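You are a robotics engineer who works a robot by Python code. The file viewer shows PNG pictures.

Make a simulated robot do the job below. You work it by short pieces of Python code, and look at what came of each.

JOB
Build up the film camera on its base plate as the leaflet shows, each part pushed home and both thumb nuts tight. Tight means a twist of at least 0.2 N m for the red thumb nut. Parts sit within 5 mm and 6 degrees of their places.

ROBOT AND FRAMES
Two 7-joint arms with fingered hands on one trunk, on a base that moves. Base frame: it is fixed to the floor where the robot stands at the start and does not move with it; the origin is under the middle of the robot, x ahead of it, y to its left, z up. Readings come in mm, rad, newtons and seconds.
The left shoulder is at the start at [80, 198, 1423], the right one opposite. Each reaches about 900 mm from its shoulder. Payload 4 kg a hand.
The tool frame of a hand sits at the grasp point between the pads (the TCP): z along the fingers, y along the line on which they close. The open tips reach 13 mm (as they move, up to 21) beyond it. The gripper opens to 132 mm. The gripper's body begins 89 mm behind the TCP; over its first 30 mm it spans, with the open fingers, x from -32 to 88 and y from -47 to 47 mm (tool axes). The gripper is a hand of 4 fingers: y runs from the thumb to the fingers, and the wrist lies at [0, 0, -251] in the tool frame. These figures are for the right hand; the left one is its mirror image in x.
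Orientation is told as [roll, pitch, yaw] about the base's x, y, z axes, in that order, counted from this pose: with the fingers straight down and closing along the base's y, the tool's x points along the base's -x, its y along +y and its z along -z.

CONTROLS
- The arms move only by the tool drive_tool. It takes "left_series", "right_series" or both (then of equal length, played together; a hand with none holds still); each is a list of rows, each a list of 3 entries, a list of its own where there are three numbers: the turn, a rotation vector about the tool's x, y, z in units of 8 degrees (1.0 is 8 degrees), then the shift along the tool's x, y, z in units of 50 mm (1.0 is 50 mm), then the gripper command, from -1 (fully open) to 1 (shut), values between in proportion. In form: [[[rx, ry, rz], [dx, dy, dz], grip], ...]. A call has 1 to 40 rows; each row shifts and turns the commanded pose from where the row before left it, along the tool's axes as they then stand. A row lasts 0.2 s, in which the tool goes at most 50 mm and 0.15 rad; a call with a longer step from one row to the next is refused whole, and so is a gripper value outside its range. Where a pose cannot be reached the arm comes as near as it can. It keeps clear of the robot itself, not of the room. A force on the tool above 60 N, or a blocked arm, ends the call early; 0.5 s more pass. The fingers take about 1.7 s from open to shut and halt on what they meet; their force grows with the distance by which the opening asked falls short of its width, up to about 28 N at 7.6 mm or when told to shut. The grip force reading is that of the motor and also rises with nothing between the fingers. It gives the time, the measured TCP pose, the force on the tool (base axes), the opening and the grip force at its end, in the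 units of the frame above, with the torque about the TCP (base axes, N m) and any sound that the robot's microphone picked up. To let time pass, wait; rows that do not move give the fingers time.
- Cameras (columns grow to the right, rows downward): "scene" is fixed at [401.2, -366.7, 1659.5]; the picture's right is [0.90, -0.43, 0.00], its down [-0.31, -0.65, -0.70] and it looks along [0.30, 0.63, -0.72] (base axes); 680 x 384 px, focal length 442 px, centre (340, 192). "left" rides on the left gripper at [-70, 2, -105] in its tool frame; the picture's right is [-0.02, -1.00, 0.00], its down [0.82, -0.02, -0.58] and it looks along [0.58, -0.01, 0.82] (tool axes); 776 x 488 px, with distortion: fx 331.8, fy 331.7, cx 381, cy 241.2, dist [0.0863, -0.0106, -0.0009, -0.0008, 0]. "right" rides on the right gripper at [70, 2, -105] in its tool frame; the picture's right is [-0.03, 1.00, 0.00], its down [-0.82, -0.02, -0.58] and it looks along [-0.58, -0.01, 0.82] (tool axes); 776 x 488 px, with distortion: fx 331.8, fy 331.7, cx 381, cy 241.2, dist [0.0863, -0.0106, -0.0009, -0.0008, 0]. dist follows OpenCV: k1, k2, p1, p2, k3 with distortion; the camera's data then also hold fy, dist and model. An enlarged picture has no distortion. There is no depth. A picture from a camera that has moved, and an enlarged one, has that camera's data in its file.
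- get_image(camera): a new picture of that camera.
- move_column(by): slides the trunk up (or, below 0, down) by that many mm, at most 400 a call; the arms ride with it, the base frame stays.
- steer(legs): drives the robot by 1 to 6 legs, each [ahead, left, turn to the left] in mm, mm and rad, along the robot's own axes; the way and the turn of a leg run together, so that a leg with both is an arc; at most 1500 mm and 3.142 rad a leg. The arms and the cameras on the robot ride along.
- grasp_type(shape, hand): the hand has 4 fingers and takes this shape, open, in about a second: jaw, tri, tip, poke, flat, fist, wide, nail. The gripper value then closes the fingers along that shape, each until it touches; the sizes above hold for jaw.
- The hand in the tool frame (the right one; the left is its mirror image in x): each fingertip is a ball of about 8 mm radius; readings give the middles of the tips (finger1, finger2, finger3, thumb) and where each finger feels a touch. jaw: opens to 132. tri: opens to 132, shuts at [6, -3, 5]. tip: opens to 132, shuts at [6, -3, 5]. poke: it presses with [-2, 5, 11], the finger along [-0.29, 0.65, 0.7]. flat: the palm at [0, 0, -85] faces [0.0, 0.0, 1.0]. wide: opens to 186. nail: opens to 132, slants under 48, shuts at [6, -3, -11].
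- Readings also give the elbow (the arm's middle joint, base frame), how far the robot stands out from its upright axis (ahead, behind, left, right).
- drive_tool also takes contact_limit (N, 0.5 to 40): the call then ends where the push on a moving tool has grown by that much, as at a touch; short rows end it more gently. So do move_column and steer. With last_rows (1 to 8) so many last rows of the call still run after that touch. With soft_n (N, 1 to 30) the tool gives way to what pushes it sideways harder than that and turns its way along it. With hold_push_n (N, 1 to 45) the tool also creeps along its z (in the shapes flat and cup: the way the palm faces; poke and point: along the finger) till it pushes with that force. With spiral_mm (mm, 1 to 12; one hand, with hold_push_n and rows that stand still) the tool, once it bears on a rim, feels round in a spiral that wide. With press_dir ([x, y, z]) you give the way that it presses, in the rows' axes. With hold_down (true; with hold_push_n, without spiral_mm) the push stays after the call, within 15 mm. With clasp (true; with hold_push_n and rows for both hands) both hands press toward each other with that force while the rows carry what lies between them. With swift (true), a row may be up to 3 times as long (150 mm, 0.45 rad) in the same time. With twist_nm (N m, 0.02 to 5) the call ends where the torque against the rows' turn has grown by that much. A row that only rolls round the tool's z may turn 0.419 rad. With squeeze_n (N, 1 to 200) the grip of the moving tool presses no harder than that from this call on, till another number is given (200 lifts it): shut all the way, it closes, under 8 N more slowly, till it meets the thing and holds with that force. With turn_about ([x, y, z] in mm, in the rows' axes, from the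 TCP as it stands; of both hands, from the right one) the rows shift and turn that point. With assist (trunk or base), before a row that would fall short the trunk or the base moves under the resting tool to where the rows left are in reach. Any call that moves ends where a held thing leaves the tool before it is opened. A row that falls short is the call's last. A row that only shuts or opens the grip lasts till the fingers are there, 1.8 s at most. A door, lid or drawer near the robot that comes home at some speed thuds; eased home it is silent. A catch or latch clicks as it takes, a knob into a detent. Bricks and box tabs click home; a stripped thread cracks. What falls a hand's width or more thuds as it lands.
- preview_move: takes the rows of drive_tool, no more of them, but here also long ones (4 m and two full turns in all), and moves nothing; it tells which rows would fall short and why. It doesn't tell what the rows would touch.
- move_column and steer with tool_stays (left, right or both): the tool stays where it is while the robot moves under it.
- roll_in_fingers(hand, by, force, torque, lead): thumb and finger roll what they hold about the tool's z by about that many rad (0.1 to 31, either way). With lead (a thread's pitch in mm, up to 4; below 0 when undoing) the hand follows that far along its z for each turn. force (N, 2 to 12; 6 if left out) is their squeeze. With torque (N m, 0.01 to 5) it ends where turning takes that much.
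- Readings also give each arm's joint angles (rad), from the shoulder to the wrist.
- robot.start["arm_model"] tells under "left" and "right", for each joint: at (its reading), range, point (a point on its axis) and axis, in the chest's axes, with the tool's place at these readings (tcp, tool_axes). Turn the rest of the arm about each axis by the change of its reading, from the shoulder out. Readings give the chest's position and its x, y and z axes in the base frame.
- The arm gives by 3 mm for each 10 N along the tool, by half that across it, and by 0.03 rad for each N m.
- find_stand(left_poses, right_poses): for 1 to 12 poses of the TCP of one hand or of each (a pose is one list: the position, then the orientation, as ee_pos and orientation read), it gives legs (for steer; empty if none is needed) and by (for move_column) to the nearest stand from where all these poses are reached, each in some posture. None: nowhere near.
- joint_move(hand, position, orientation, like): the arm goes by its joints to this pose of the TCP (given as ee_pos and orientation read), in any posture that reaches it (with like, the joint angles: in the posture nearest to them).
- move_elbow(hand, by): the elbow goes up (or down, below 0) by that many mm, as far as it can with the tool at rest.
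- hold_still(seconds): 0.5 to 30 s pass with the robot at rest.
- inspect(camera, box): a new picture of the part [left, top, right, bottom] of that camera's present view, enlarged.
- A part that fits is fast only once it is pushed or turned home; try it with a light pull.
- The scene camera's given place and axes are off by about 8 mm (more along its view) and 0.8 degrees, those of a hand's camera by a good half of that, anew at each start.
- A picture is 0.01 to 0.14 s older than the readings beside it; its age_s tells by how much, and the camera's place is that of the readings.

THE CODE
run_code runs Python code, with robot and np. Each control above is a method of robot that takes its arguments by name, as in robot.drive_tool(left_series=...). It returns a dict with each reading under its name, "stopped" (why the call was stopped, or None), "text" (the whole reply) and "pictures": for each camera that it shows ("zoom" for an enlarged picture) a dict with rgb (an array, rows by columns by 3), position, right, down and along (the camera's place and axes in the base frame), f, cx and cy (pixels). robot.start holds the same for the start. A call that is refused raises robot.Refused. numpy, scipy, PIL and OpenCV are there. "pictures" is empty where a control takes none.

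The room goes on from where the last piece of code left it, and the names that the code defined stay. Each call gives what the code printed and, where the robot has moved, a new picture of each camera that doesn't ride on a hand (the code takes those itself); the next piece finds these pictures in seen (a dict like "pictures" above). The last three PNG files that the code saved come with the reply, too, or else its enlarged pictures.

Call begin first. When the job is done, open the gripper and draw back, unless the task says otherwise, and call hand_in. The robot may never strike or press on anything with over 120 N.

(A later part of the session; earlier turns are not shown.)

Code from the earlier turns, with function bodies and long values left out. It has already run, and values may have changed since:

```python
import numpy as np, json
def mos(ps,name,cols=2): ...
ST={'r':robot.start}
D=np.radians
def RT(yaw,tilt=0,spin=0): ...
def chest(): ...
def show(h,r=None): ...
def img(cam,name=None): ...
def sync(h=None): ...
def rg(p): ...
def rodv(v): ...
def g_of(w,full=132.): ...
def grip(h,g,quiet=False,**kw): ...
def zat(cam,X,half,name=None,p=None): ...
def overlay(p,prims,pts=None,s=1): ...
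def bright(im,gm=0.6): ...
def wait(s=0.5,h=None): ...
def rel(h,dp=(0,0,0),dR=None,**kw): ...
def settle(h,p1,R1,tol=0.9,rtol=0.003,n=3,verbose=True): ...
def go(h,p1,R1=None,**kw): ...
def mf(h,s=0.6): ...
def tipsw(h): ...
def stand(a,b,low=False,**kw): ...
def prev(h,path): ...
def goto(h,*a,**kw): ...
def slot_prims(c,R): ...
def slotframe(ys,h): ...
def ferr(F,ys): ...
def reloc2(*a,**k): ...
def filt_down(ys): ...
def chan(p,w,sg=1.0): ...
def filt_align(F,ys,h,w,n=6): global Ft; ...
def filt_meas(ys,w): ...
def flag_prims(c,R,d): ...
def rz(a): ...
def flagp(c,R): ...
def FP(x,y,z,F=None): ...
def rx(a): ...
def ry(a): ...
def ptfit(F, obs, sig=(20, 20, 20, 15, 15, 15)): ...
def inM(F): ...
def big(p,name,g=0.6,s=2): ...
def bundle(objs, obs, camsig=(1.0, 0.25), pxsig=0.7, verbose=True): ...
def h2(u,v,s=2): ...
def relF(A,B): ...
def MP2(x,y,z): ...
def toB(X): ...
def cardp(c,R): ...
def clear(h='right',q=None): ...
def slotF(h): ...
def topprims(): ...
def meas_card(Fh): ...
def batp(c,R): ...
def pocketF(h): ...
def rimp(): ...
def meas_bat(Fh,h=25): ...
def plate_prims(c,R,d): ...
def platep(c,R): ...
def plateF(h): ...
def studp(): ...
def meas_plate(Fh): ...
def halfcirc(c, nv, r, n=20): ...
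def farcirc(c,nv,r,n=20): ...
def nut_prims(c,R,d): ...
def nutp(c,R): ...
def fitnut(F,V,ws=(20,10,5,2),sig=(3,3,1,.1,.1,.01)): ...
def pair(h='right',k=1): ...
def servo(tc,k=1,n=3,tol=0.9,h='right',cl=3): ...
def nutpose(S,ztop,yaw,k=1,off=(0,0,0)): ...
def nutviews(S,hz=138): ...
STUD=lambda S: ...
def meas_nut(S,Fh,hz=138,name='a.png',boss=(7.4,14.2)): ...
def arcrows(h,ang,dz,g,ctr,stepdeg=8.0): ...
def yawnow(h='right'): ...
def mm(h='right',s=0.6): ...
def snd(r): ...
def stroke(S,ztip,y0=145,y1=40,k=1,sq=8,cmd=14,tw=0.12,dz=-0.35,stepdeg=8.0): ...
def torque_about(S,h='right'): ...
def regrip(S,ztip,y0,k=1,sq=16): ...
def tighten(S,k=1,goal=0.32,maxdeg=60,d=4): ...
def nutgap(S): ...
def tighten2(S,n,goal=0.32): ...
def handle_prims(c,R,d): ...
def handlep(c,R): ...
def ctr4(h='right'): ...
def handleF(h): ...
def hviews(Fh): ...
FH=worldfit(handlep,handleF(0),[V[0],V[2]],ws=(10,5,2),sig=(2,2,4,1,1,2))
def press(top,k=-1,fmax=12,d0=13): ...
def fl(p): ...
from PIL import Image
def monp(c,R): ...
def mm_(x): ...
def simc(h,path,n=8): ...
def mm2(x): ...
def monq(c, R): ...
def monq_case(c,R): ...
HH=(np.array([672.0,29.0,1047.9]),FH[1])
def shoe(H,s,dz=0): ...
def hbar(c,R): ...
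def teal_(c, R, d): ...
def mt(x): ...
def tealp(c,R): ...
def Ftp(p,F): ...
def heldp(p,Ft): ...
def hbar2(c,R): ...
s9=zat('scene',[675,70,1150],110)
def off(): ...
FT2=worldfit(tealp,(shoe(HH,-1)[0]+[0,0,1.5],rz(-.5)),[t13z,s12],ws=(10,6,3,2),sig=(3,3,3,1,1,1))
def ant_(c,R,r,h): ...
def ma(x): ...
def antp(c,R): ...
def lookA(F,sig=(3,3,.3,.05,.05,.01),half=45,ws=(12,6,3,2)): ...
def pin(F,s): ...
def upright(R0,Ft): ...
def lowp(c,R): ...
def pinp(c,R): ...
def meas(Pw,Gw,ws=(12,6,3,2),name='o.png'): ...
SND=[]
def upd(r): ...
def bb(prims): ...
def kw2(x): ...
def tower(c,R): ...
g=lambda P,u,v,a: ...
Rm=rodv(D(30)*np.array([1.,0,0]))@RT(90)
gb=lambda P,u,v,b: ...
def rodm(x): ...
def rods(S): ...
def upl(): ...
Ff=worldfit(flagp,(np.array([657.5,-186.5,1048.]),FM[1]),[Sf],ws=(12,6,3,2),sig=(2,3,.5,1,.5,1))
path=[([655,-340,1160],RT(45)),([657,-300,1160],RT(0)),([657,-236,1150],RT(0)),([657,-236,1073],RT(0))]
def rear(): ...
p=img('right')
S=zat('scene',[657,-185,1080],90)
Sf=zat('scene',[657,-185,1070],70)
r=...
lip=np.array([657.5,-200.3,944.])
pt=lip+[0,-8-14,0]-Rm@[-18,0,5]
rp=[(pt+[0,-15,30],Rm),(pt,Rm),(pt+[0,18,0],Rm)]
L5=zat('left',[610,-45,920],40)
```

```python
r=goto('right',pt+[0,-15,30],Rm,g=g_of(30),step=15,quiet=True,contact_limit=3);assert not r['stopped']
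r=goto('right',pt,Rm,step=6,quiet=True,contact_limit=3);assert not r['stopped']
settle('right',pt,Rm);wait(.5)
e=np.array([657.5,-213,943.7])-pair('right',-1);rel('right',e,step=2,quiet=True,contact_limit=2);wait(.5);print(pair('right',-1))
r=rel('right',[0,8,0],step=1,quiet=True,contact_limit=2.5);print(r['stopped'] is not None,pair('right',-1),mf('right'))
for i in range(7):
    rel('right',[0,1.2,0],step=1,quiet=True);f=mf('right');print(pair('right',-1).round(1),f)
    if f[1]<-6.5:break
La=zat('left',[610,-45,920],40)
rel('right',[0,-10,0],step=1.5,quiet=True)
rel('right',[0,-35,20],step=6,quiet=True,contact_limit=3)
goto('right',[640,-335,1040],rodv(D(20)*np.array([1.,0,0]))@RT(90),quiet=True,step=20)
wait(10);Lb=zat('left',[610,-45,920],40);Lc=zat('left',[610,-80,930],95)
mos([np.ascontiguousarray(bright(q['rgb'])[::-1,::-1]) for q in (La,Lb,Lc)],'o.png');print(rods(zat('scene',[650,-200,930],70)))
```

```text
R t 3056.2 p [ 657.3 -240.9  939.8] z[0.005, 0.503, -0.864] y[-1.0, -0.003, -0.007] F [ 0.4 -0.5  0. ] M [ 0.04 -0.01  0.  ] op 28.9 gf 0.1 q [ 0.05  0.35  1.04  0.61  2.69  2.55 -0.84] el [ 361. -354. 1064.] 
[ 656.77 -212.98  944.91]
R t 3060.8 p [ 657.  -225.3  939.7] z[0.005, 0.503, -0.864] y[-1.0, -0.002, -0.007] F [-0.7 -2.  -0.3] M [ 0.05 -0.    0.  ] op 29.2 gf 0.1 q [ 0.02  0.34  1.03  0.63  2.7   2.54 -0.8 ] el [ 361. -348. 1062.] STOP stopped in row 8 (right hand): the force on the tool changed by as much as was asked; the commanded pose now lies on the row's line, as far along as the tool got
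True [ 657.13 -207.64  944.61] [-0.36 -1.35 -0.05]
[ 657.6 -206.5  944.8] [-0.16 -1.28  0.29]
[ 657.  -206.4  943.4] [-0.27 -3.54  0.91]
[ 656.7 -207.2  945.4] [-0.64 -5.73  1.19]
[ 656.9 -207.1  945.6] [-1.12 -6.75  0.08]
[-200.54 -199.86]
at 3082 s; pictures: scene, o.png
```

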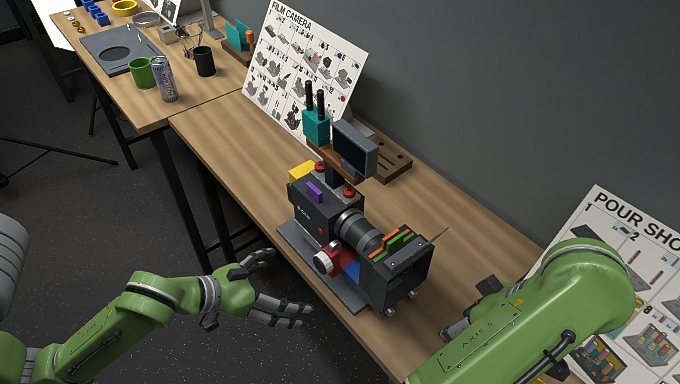

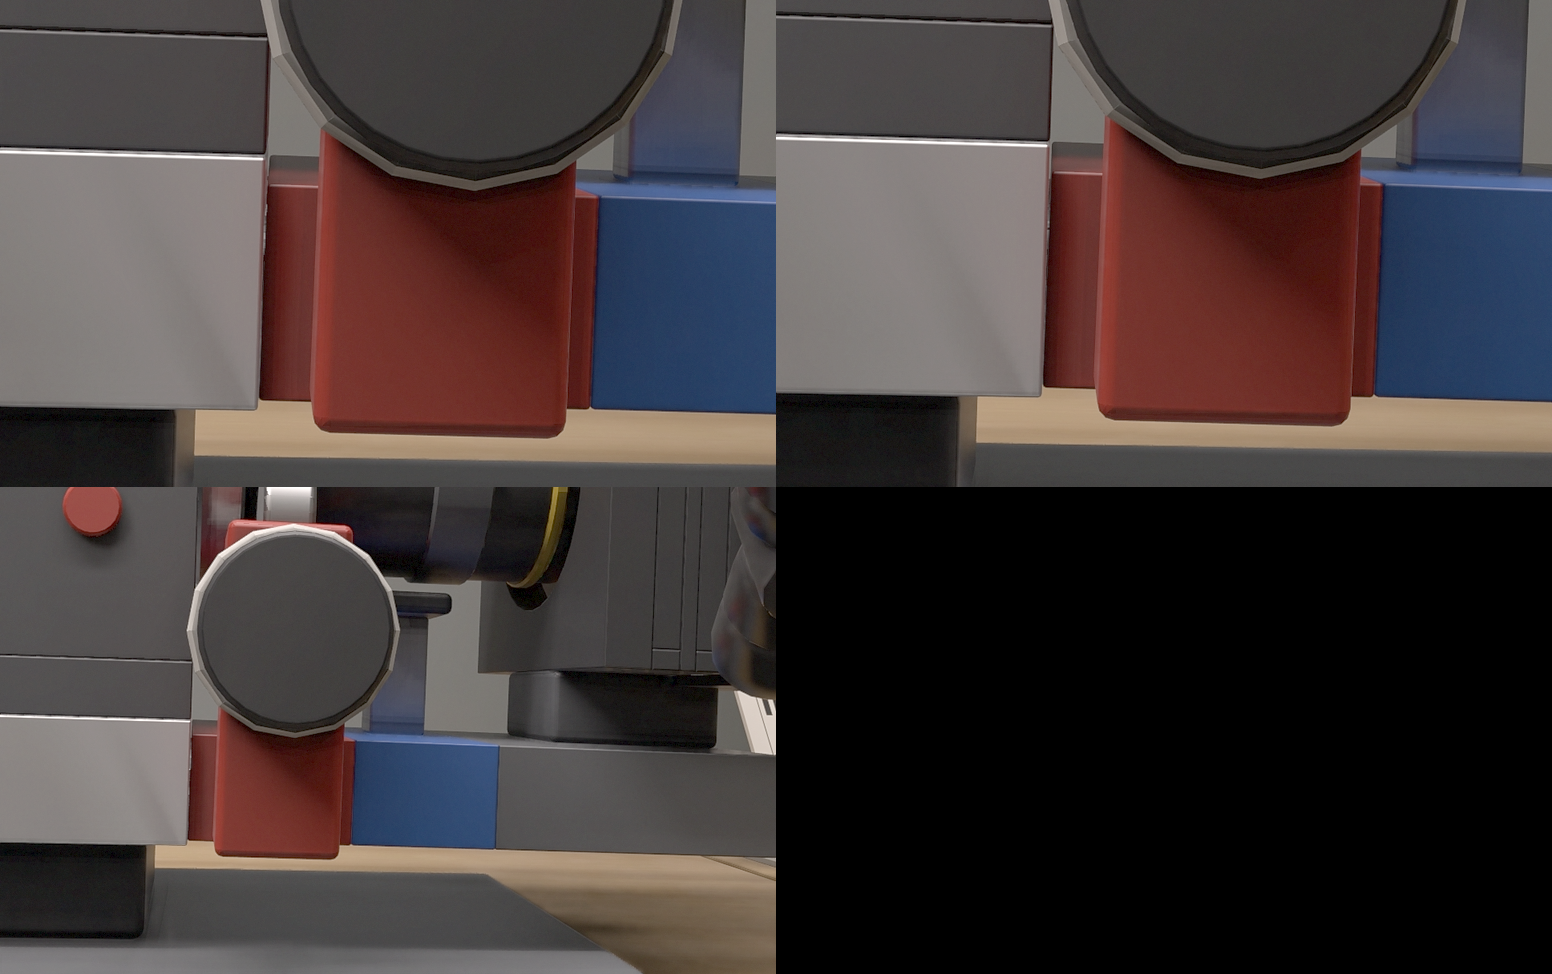

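```python
r=upd(robot.move_column(by=170));print(r['stopped']);wait(.5);sync('right');sync('left')
r=stand(-110,-150);print(r['stopped']);wait(.5);sync('right');sync('left')
grip('right',-1,squeeze_n=200,quiet=True);grip('left',-1,squeeze_n=200,quiet=True)
wait(5);show('right');show('left')
l=img('left');print(l['position'])
La=zat('left',[655,-30,1050],330,p=l)
Sa=zat('scene',[655,-30,1040],300);Sb=zat('scene',[672,35,1165],125);Sc=zat('scene',[672,29,1070],70)
Image.fromarray(np.ascontiguousarray(bright(overlay(La,[],s=2))[::-1,::-1])).save('a.png')
mos([bright(Sa['rgb']),bright(overlay(Sb,monq(shoe(HH,1)[0]+[0.4,0,1.5],FH[1])+tealp(*FT2))),bright(Sc['rgb']),bright(s9['rgb'])],'o.png');print(SND)
```

```text
None
base [-106.3  -144.66   -0.25] None chest [ -97.64 -147.58 1384.2 ]
None
R t 3095.3 p [ 480.5 -339.3 1208.4] z[-0.003, 0.34, -0.94] y[-1.0, 0.008, 0.006] F [ 0.4 -0.4 -0.6] M [ 0.01 -0.02 -0.01] op 131.5 gf 0.0 q [ 0.15  0.53  1.46  0.04  2.24  2.85 -1.25] el [ 192. -378. 1341.] 
L t 3095.3 p [ 336.   -40.5 1102.6] z[0.816, -0.073, -0.574] y[-0.087, -0.996, 0.002] F [ 0.8 -0.5  0.1] M [ 0.01 -0.    0.03] op 131.8 gf 0.1 q [-0.43 -0.62  0.49  2.41  0.2  -1.62 -0.82] el [ -99.   84. 1076.] 
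[ 213.7   -34.79 1107.48]
[(2813.1, ['heard: snap'])]
at 3095 s; pictures: scene, a.png, o.png
```

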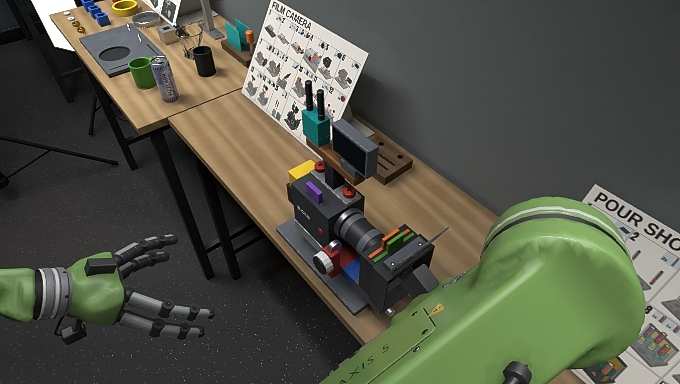

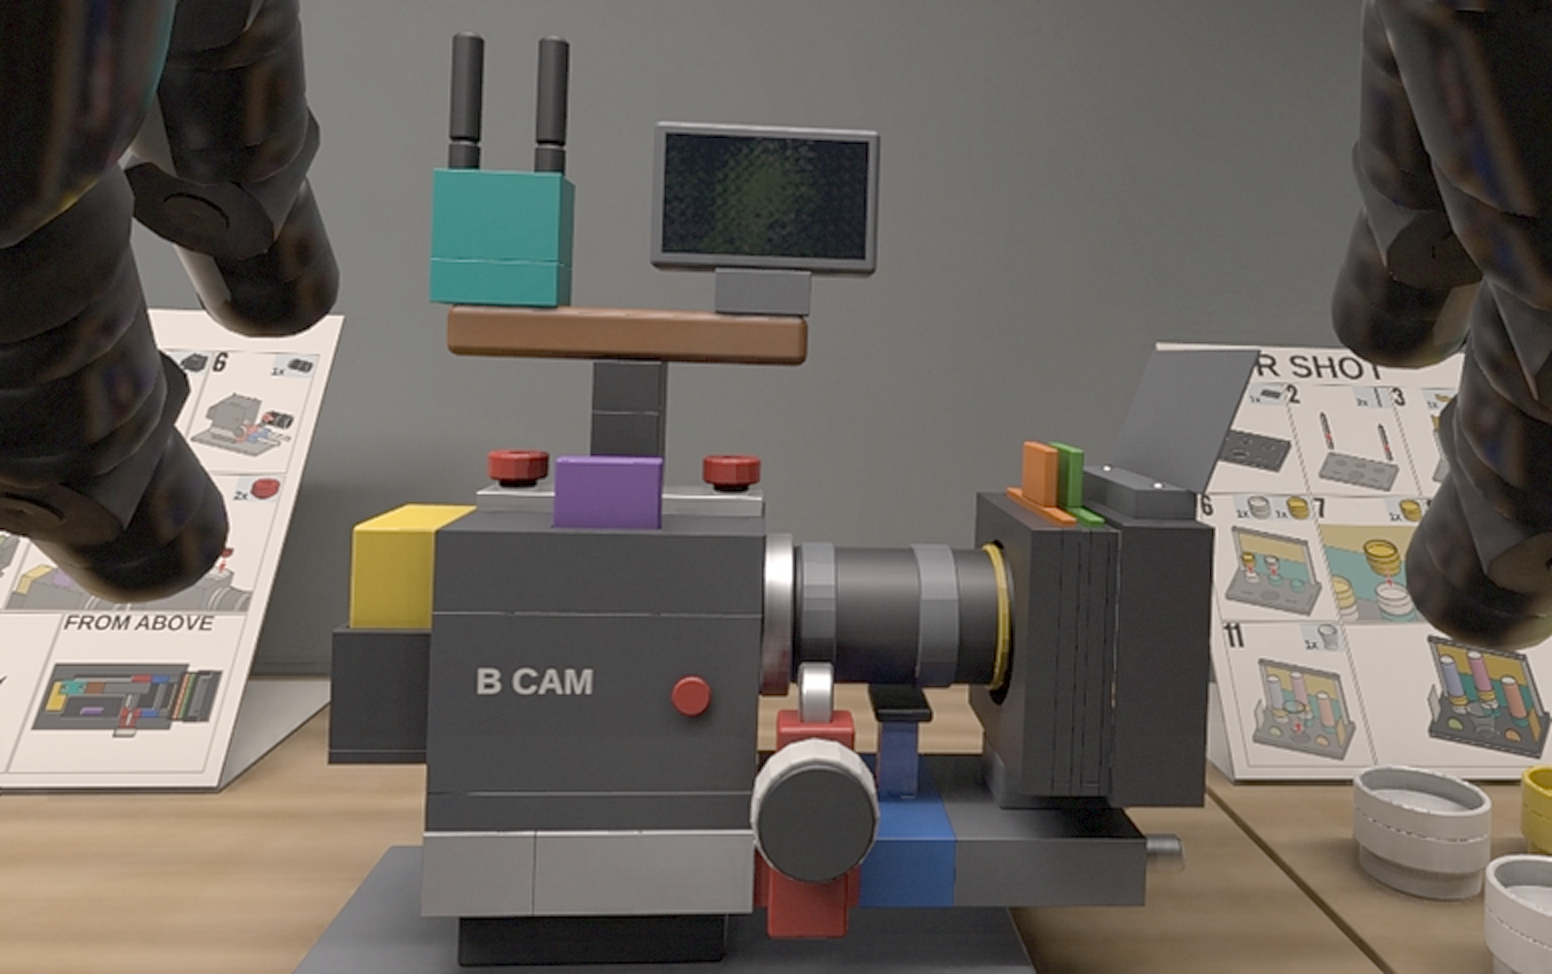

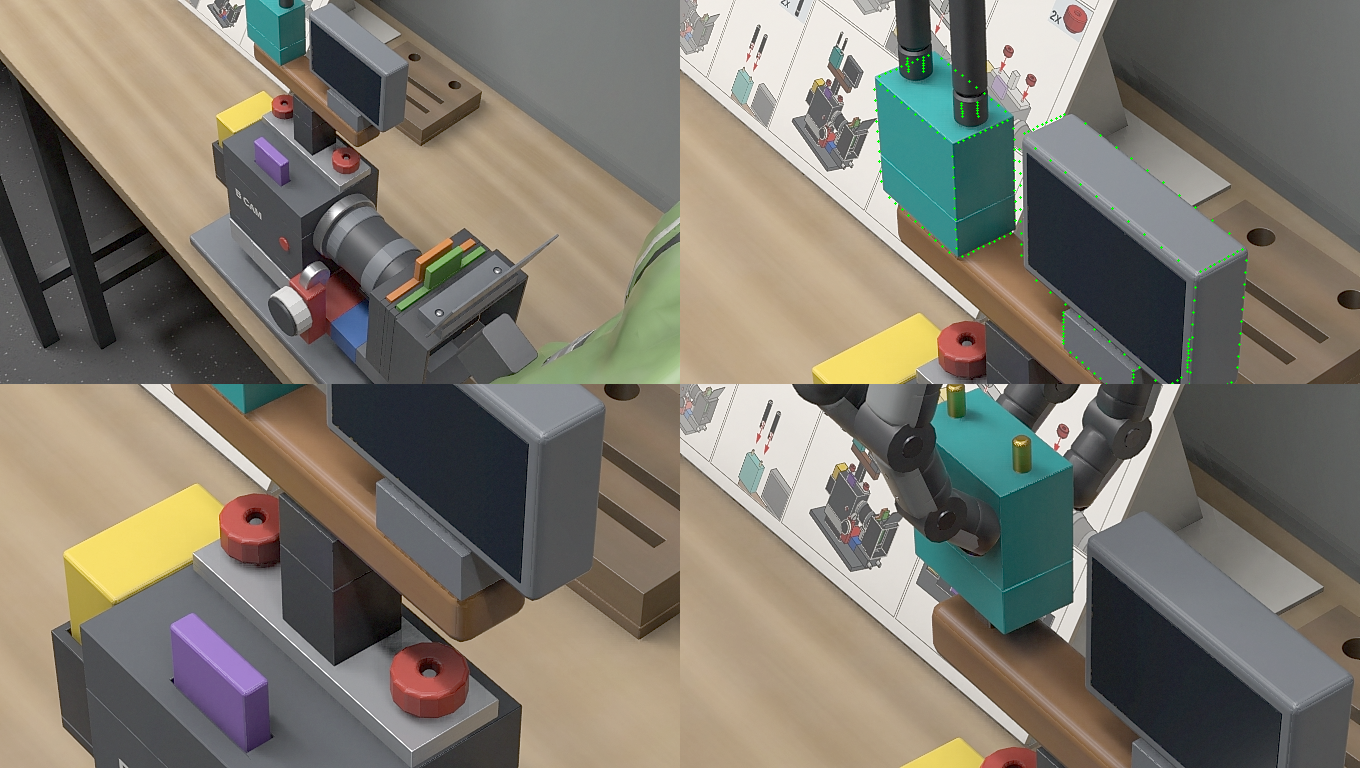

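Request:
hand_in()

```text
Handed in.
```

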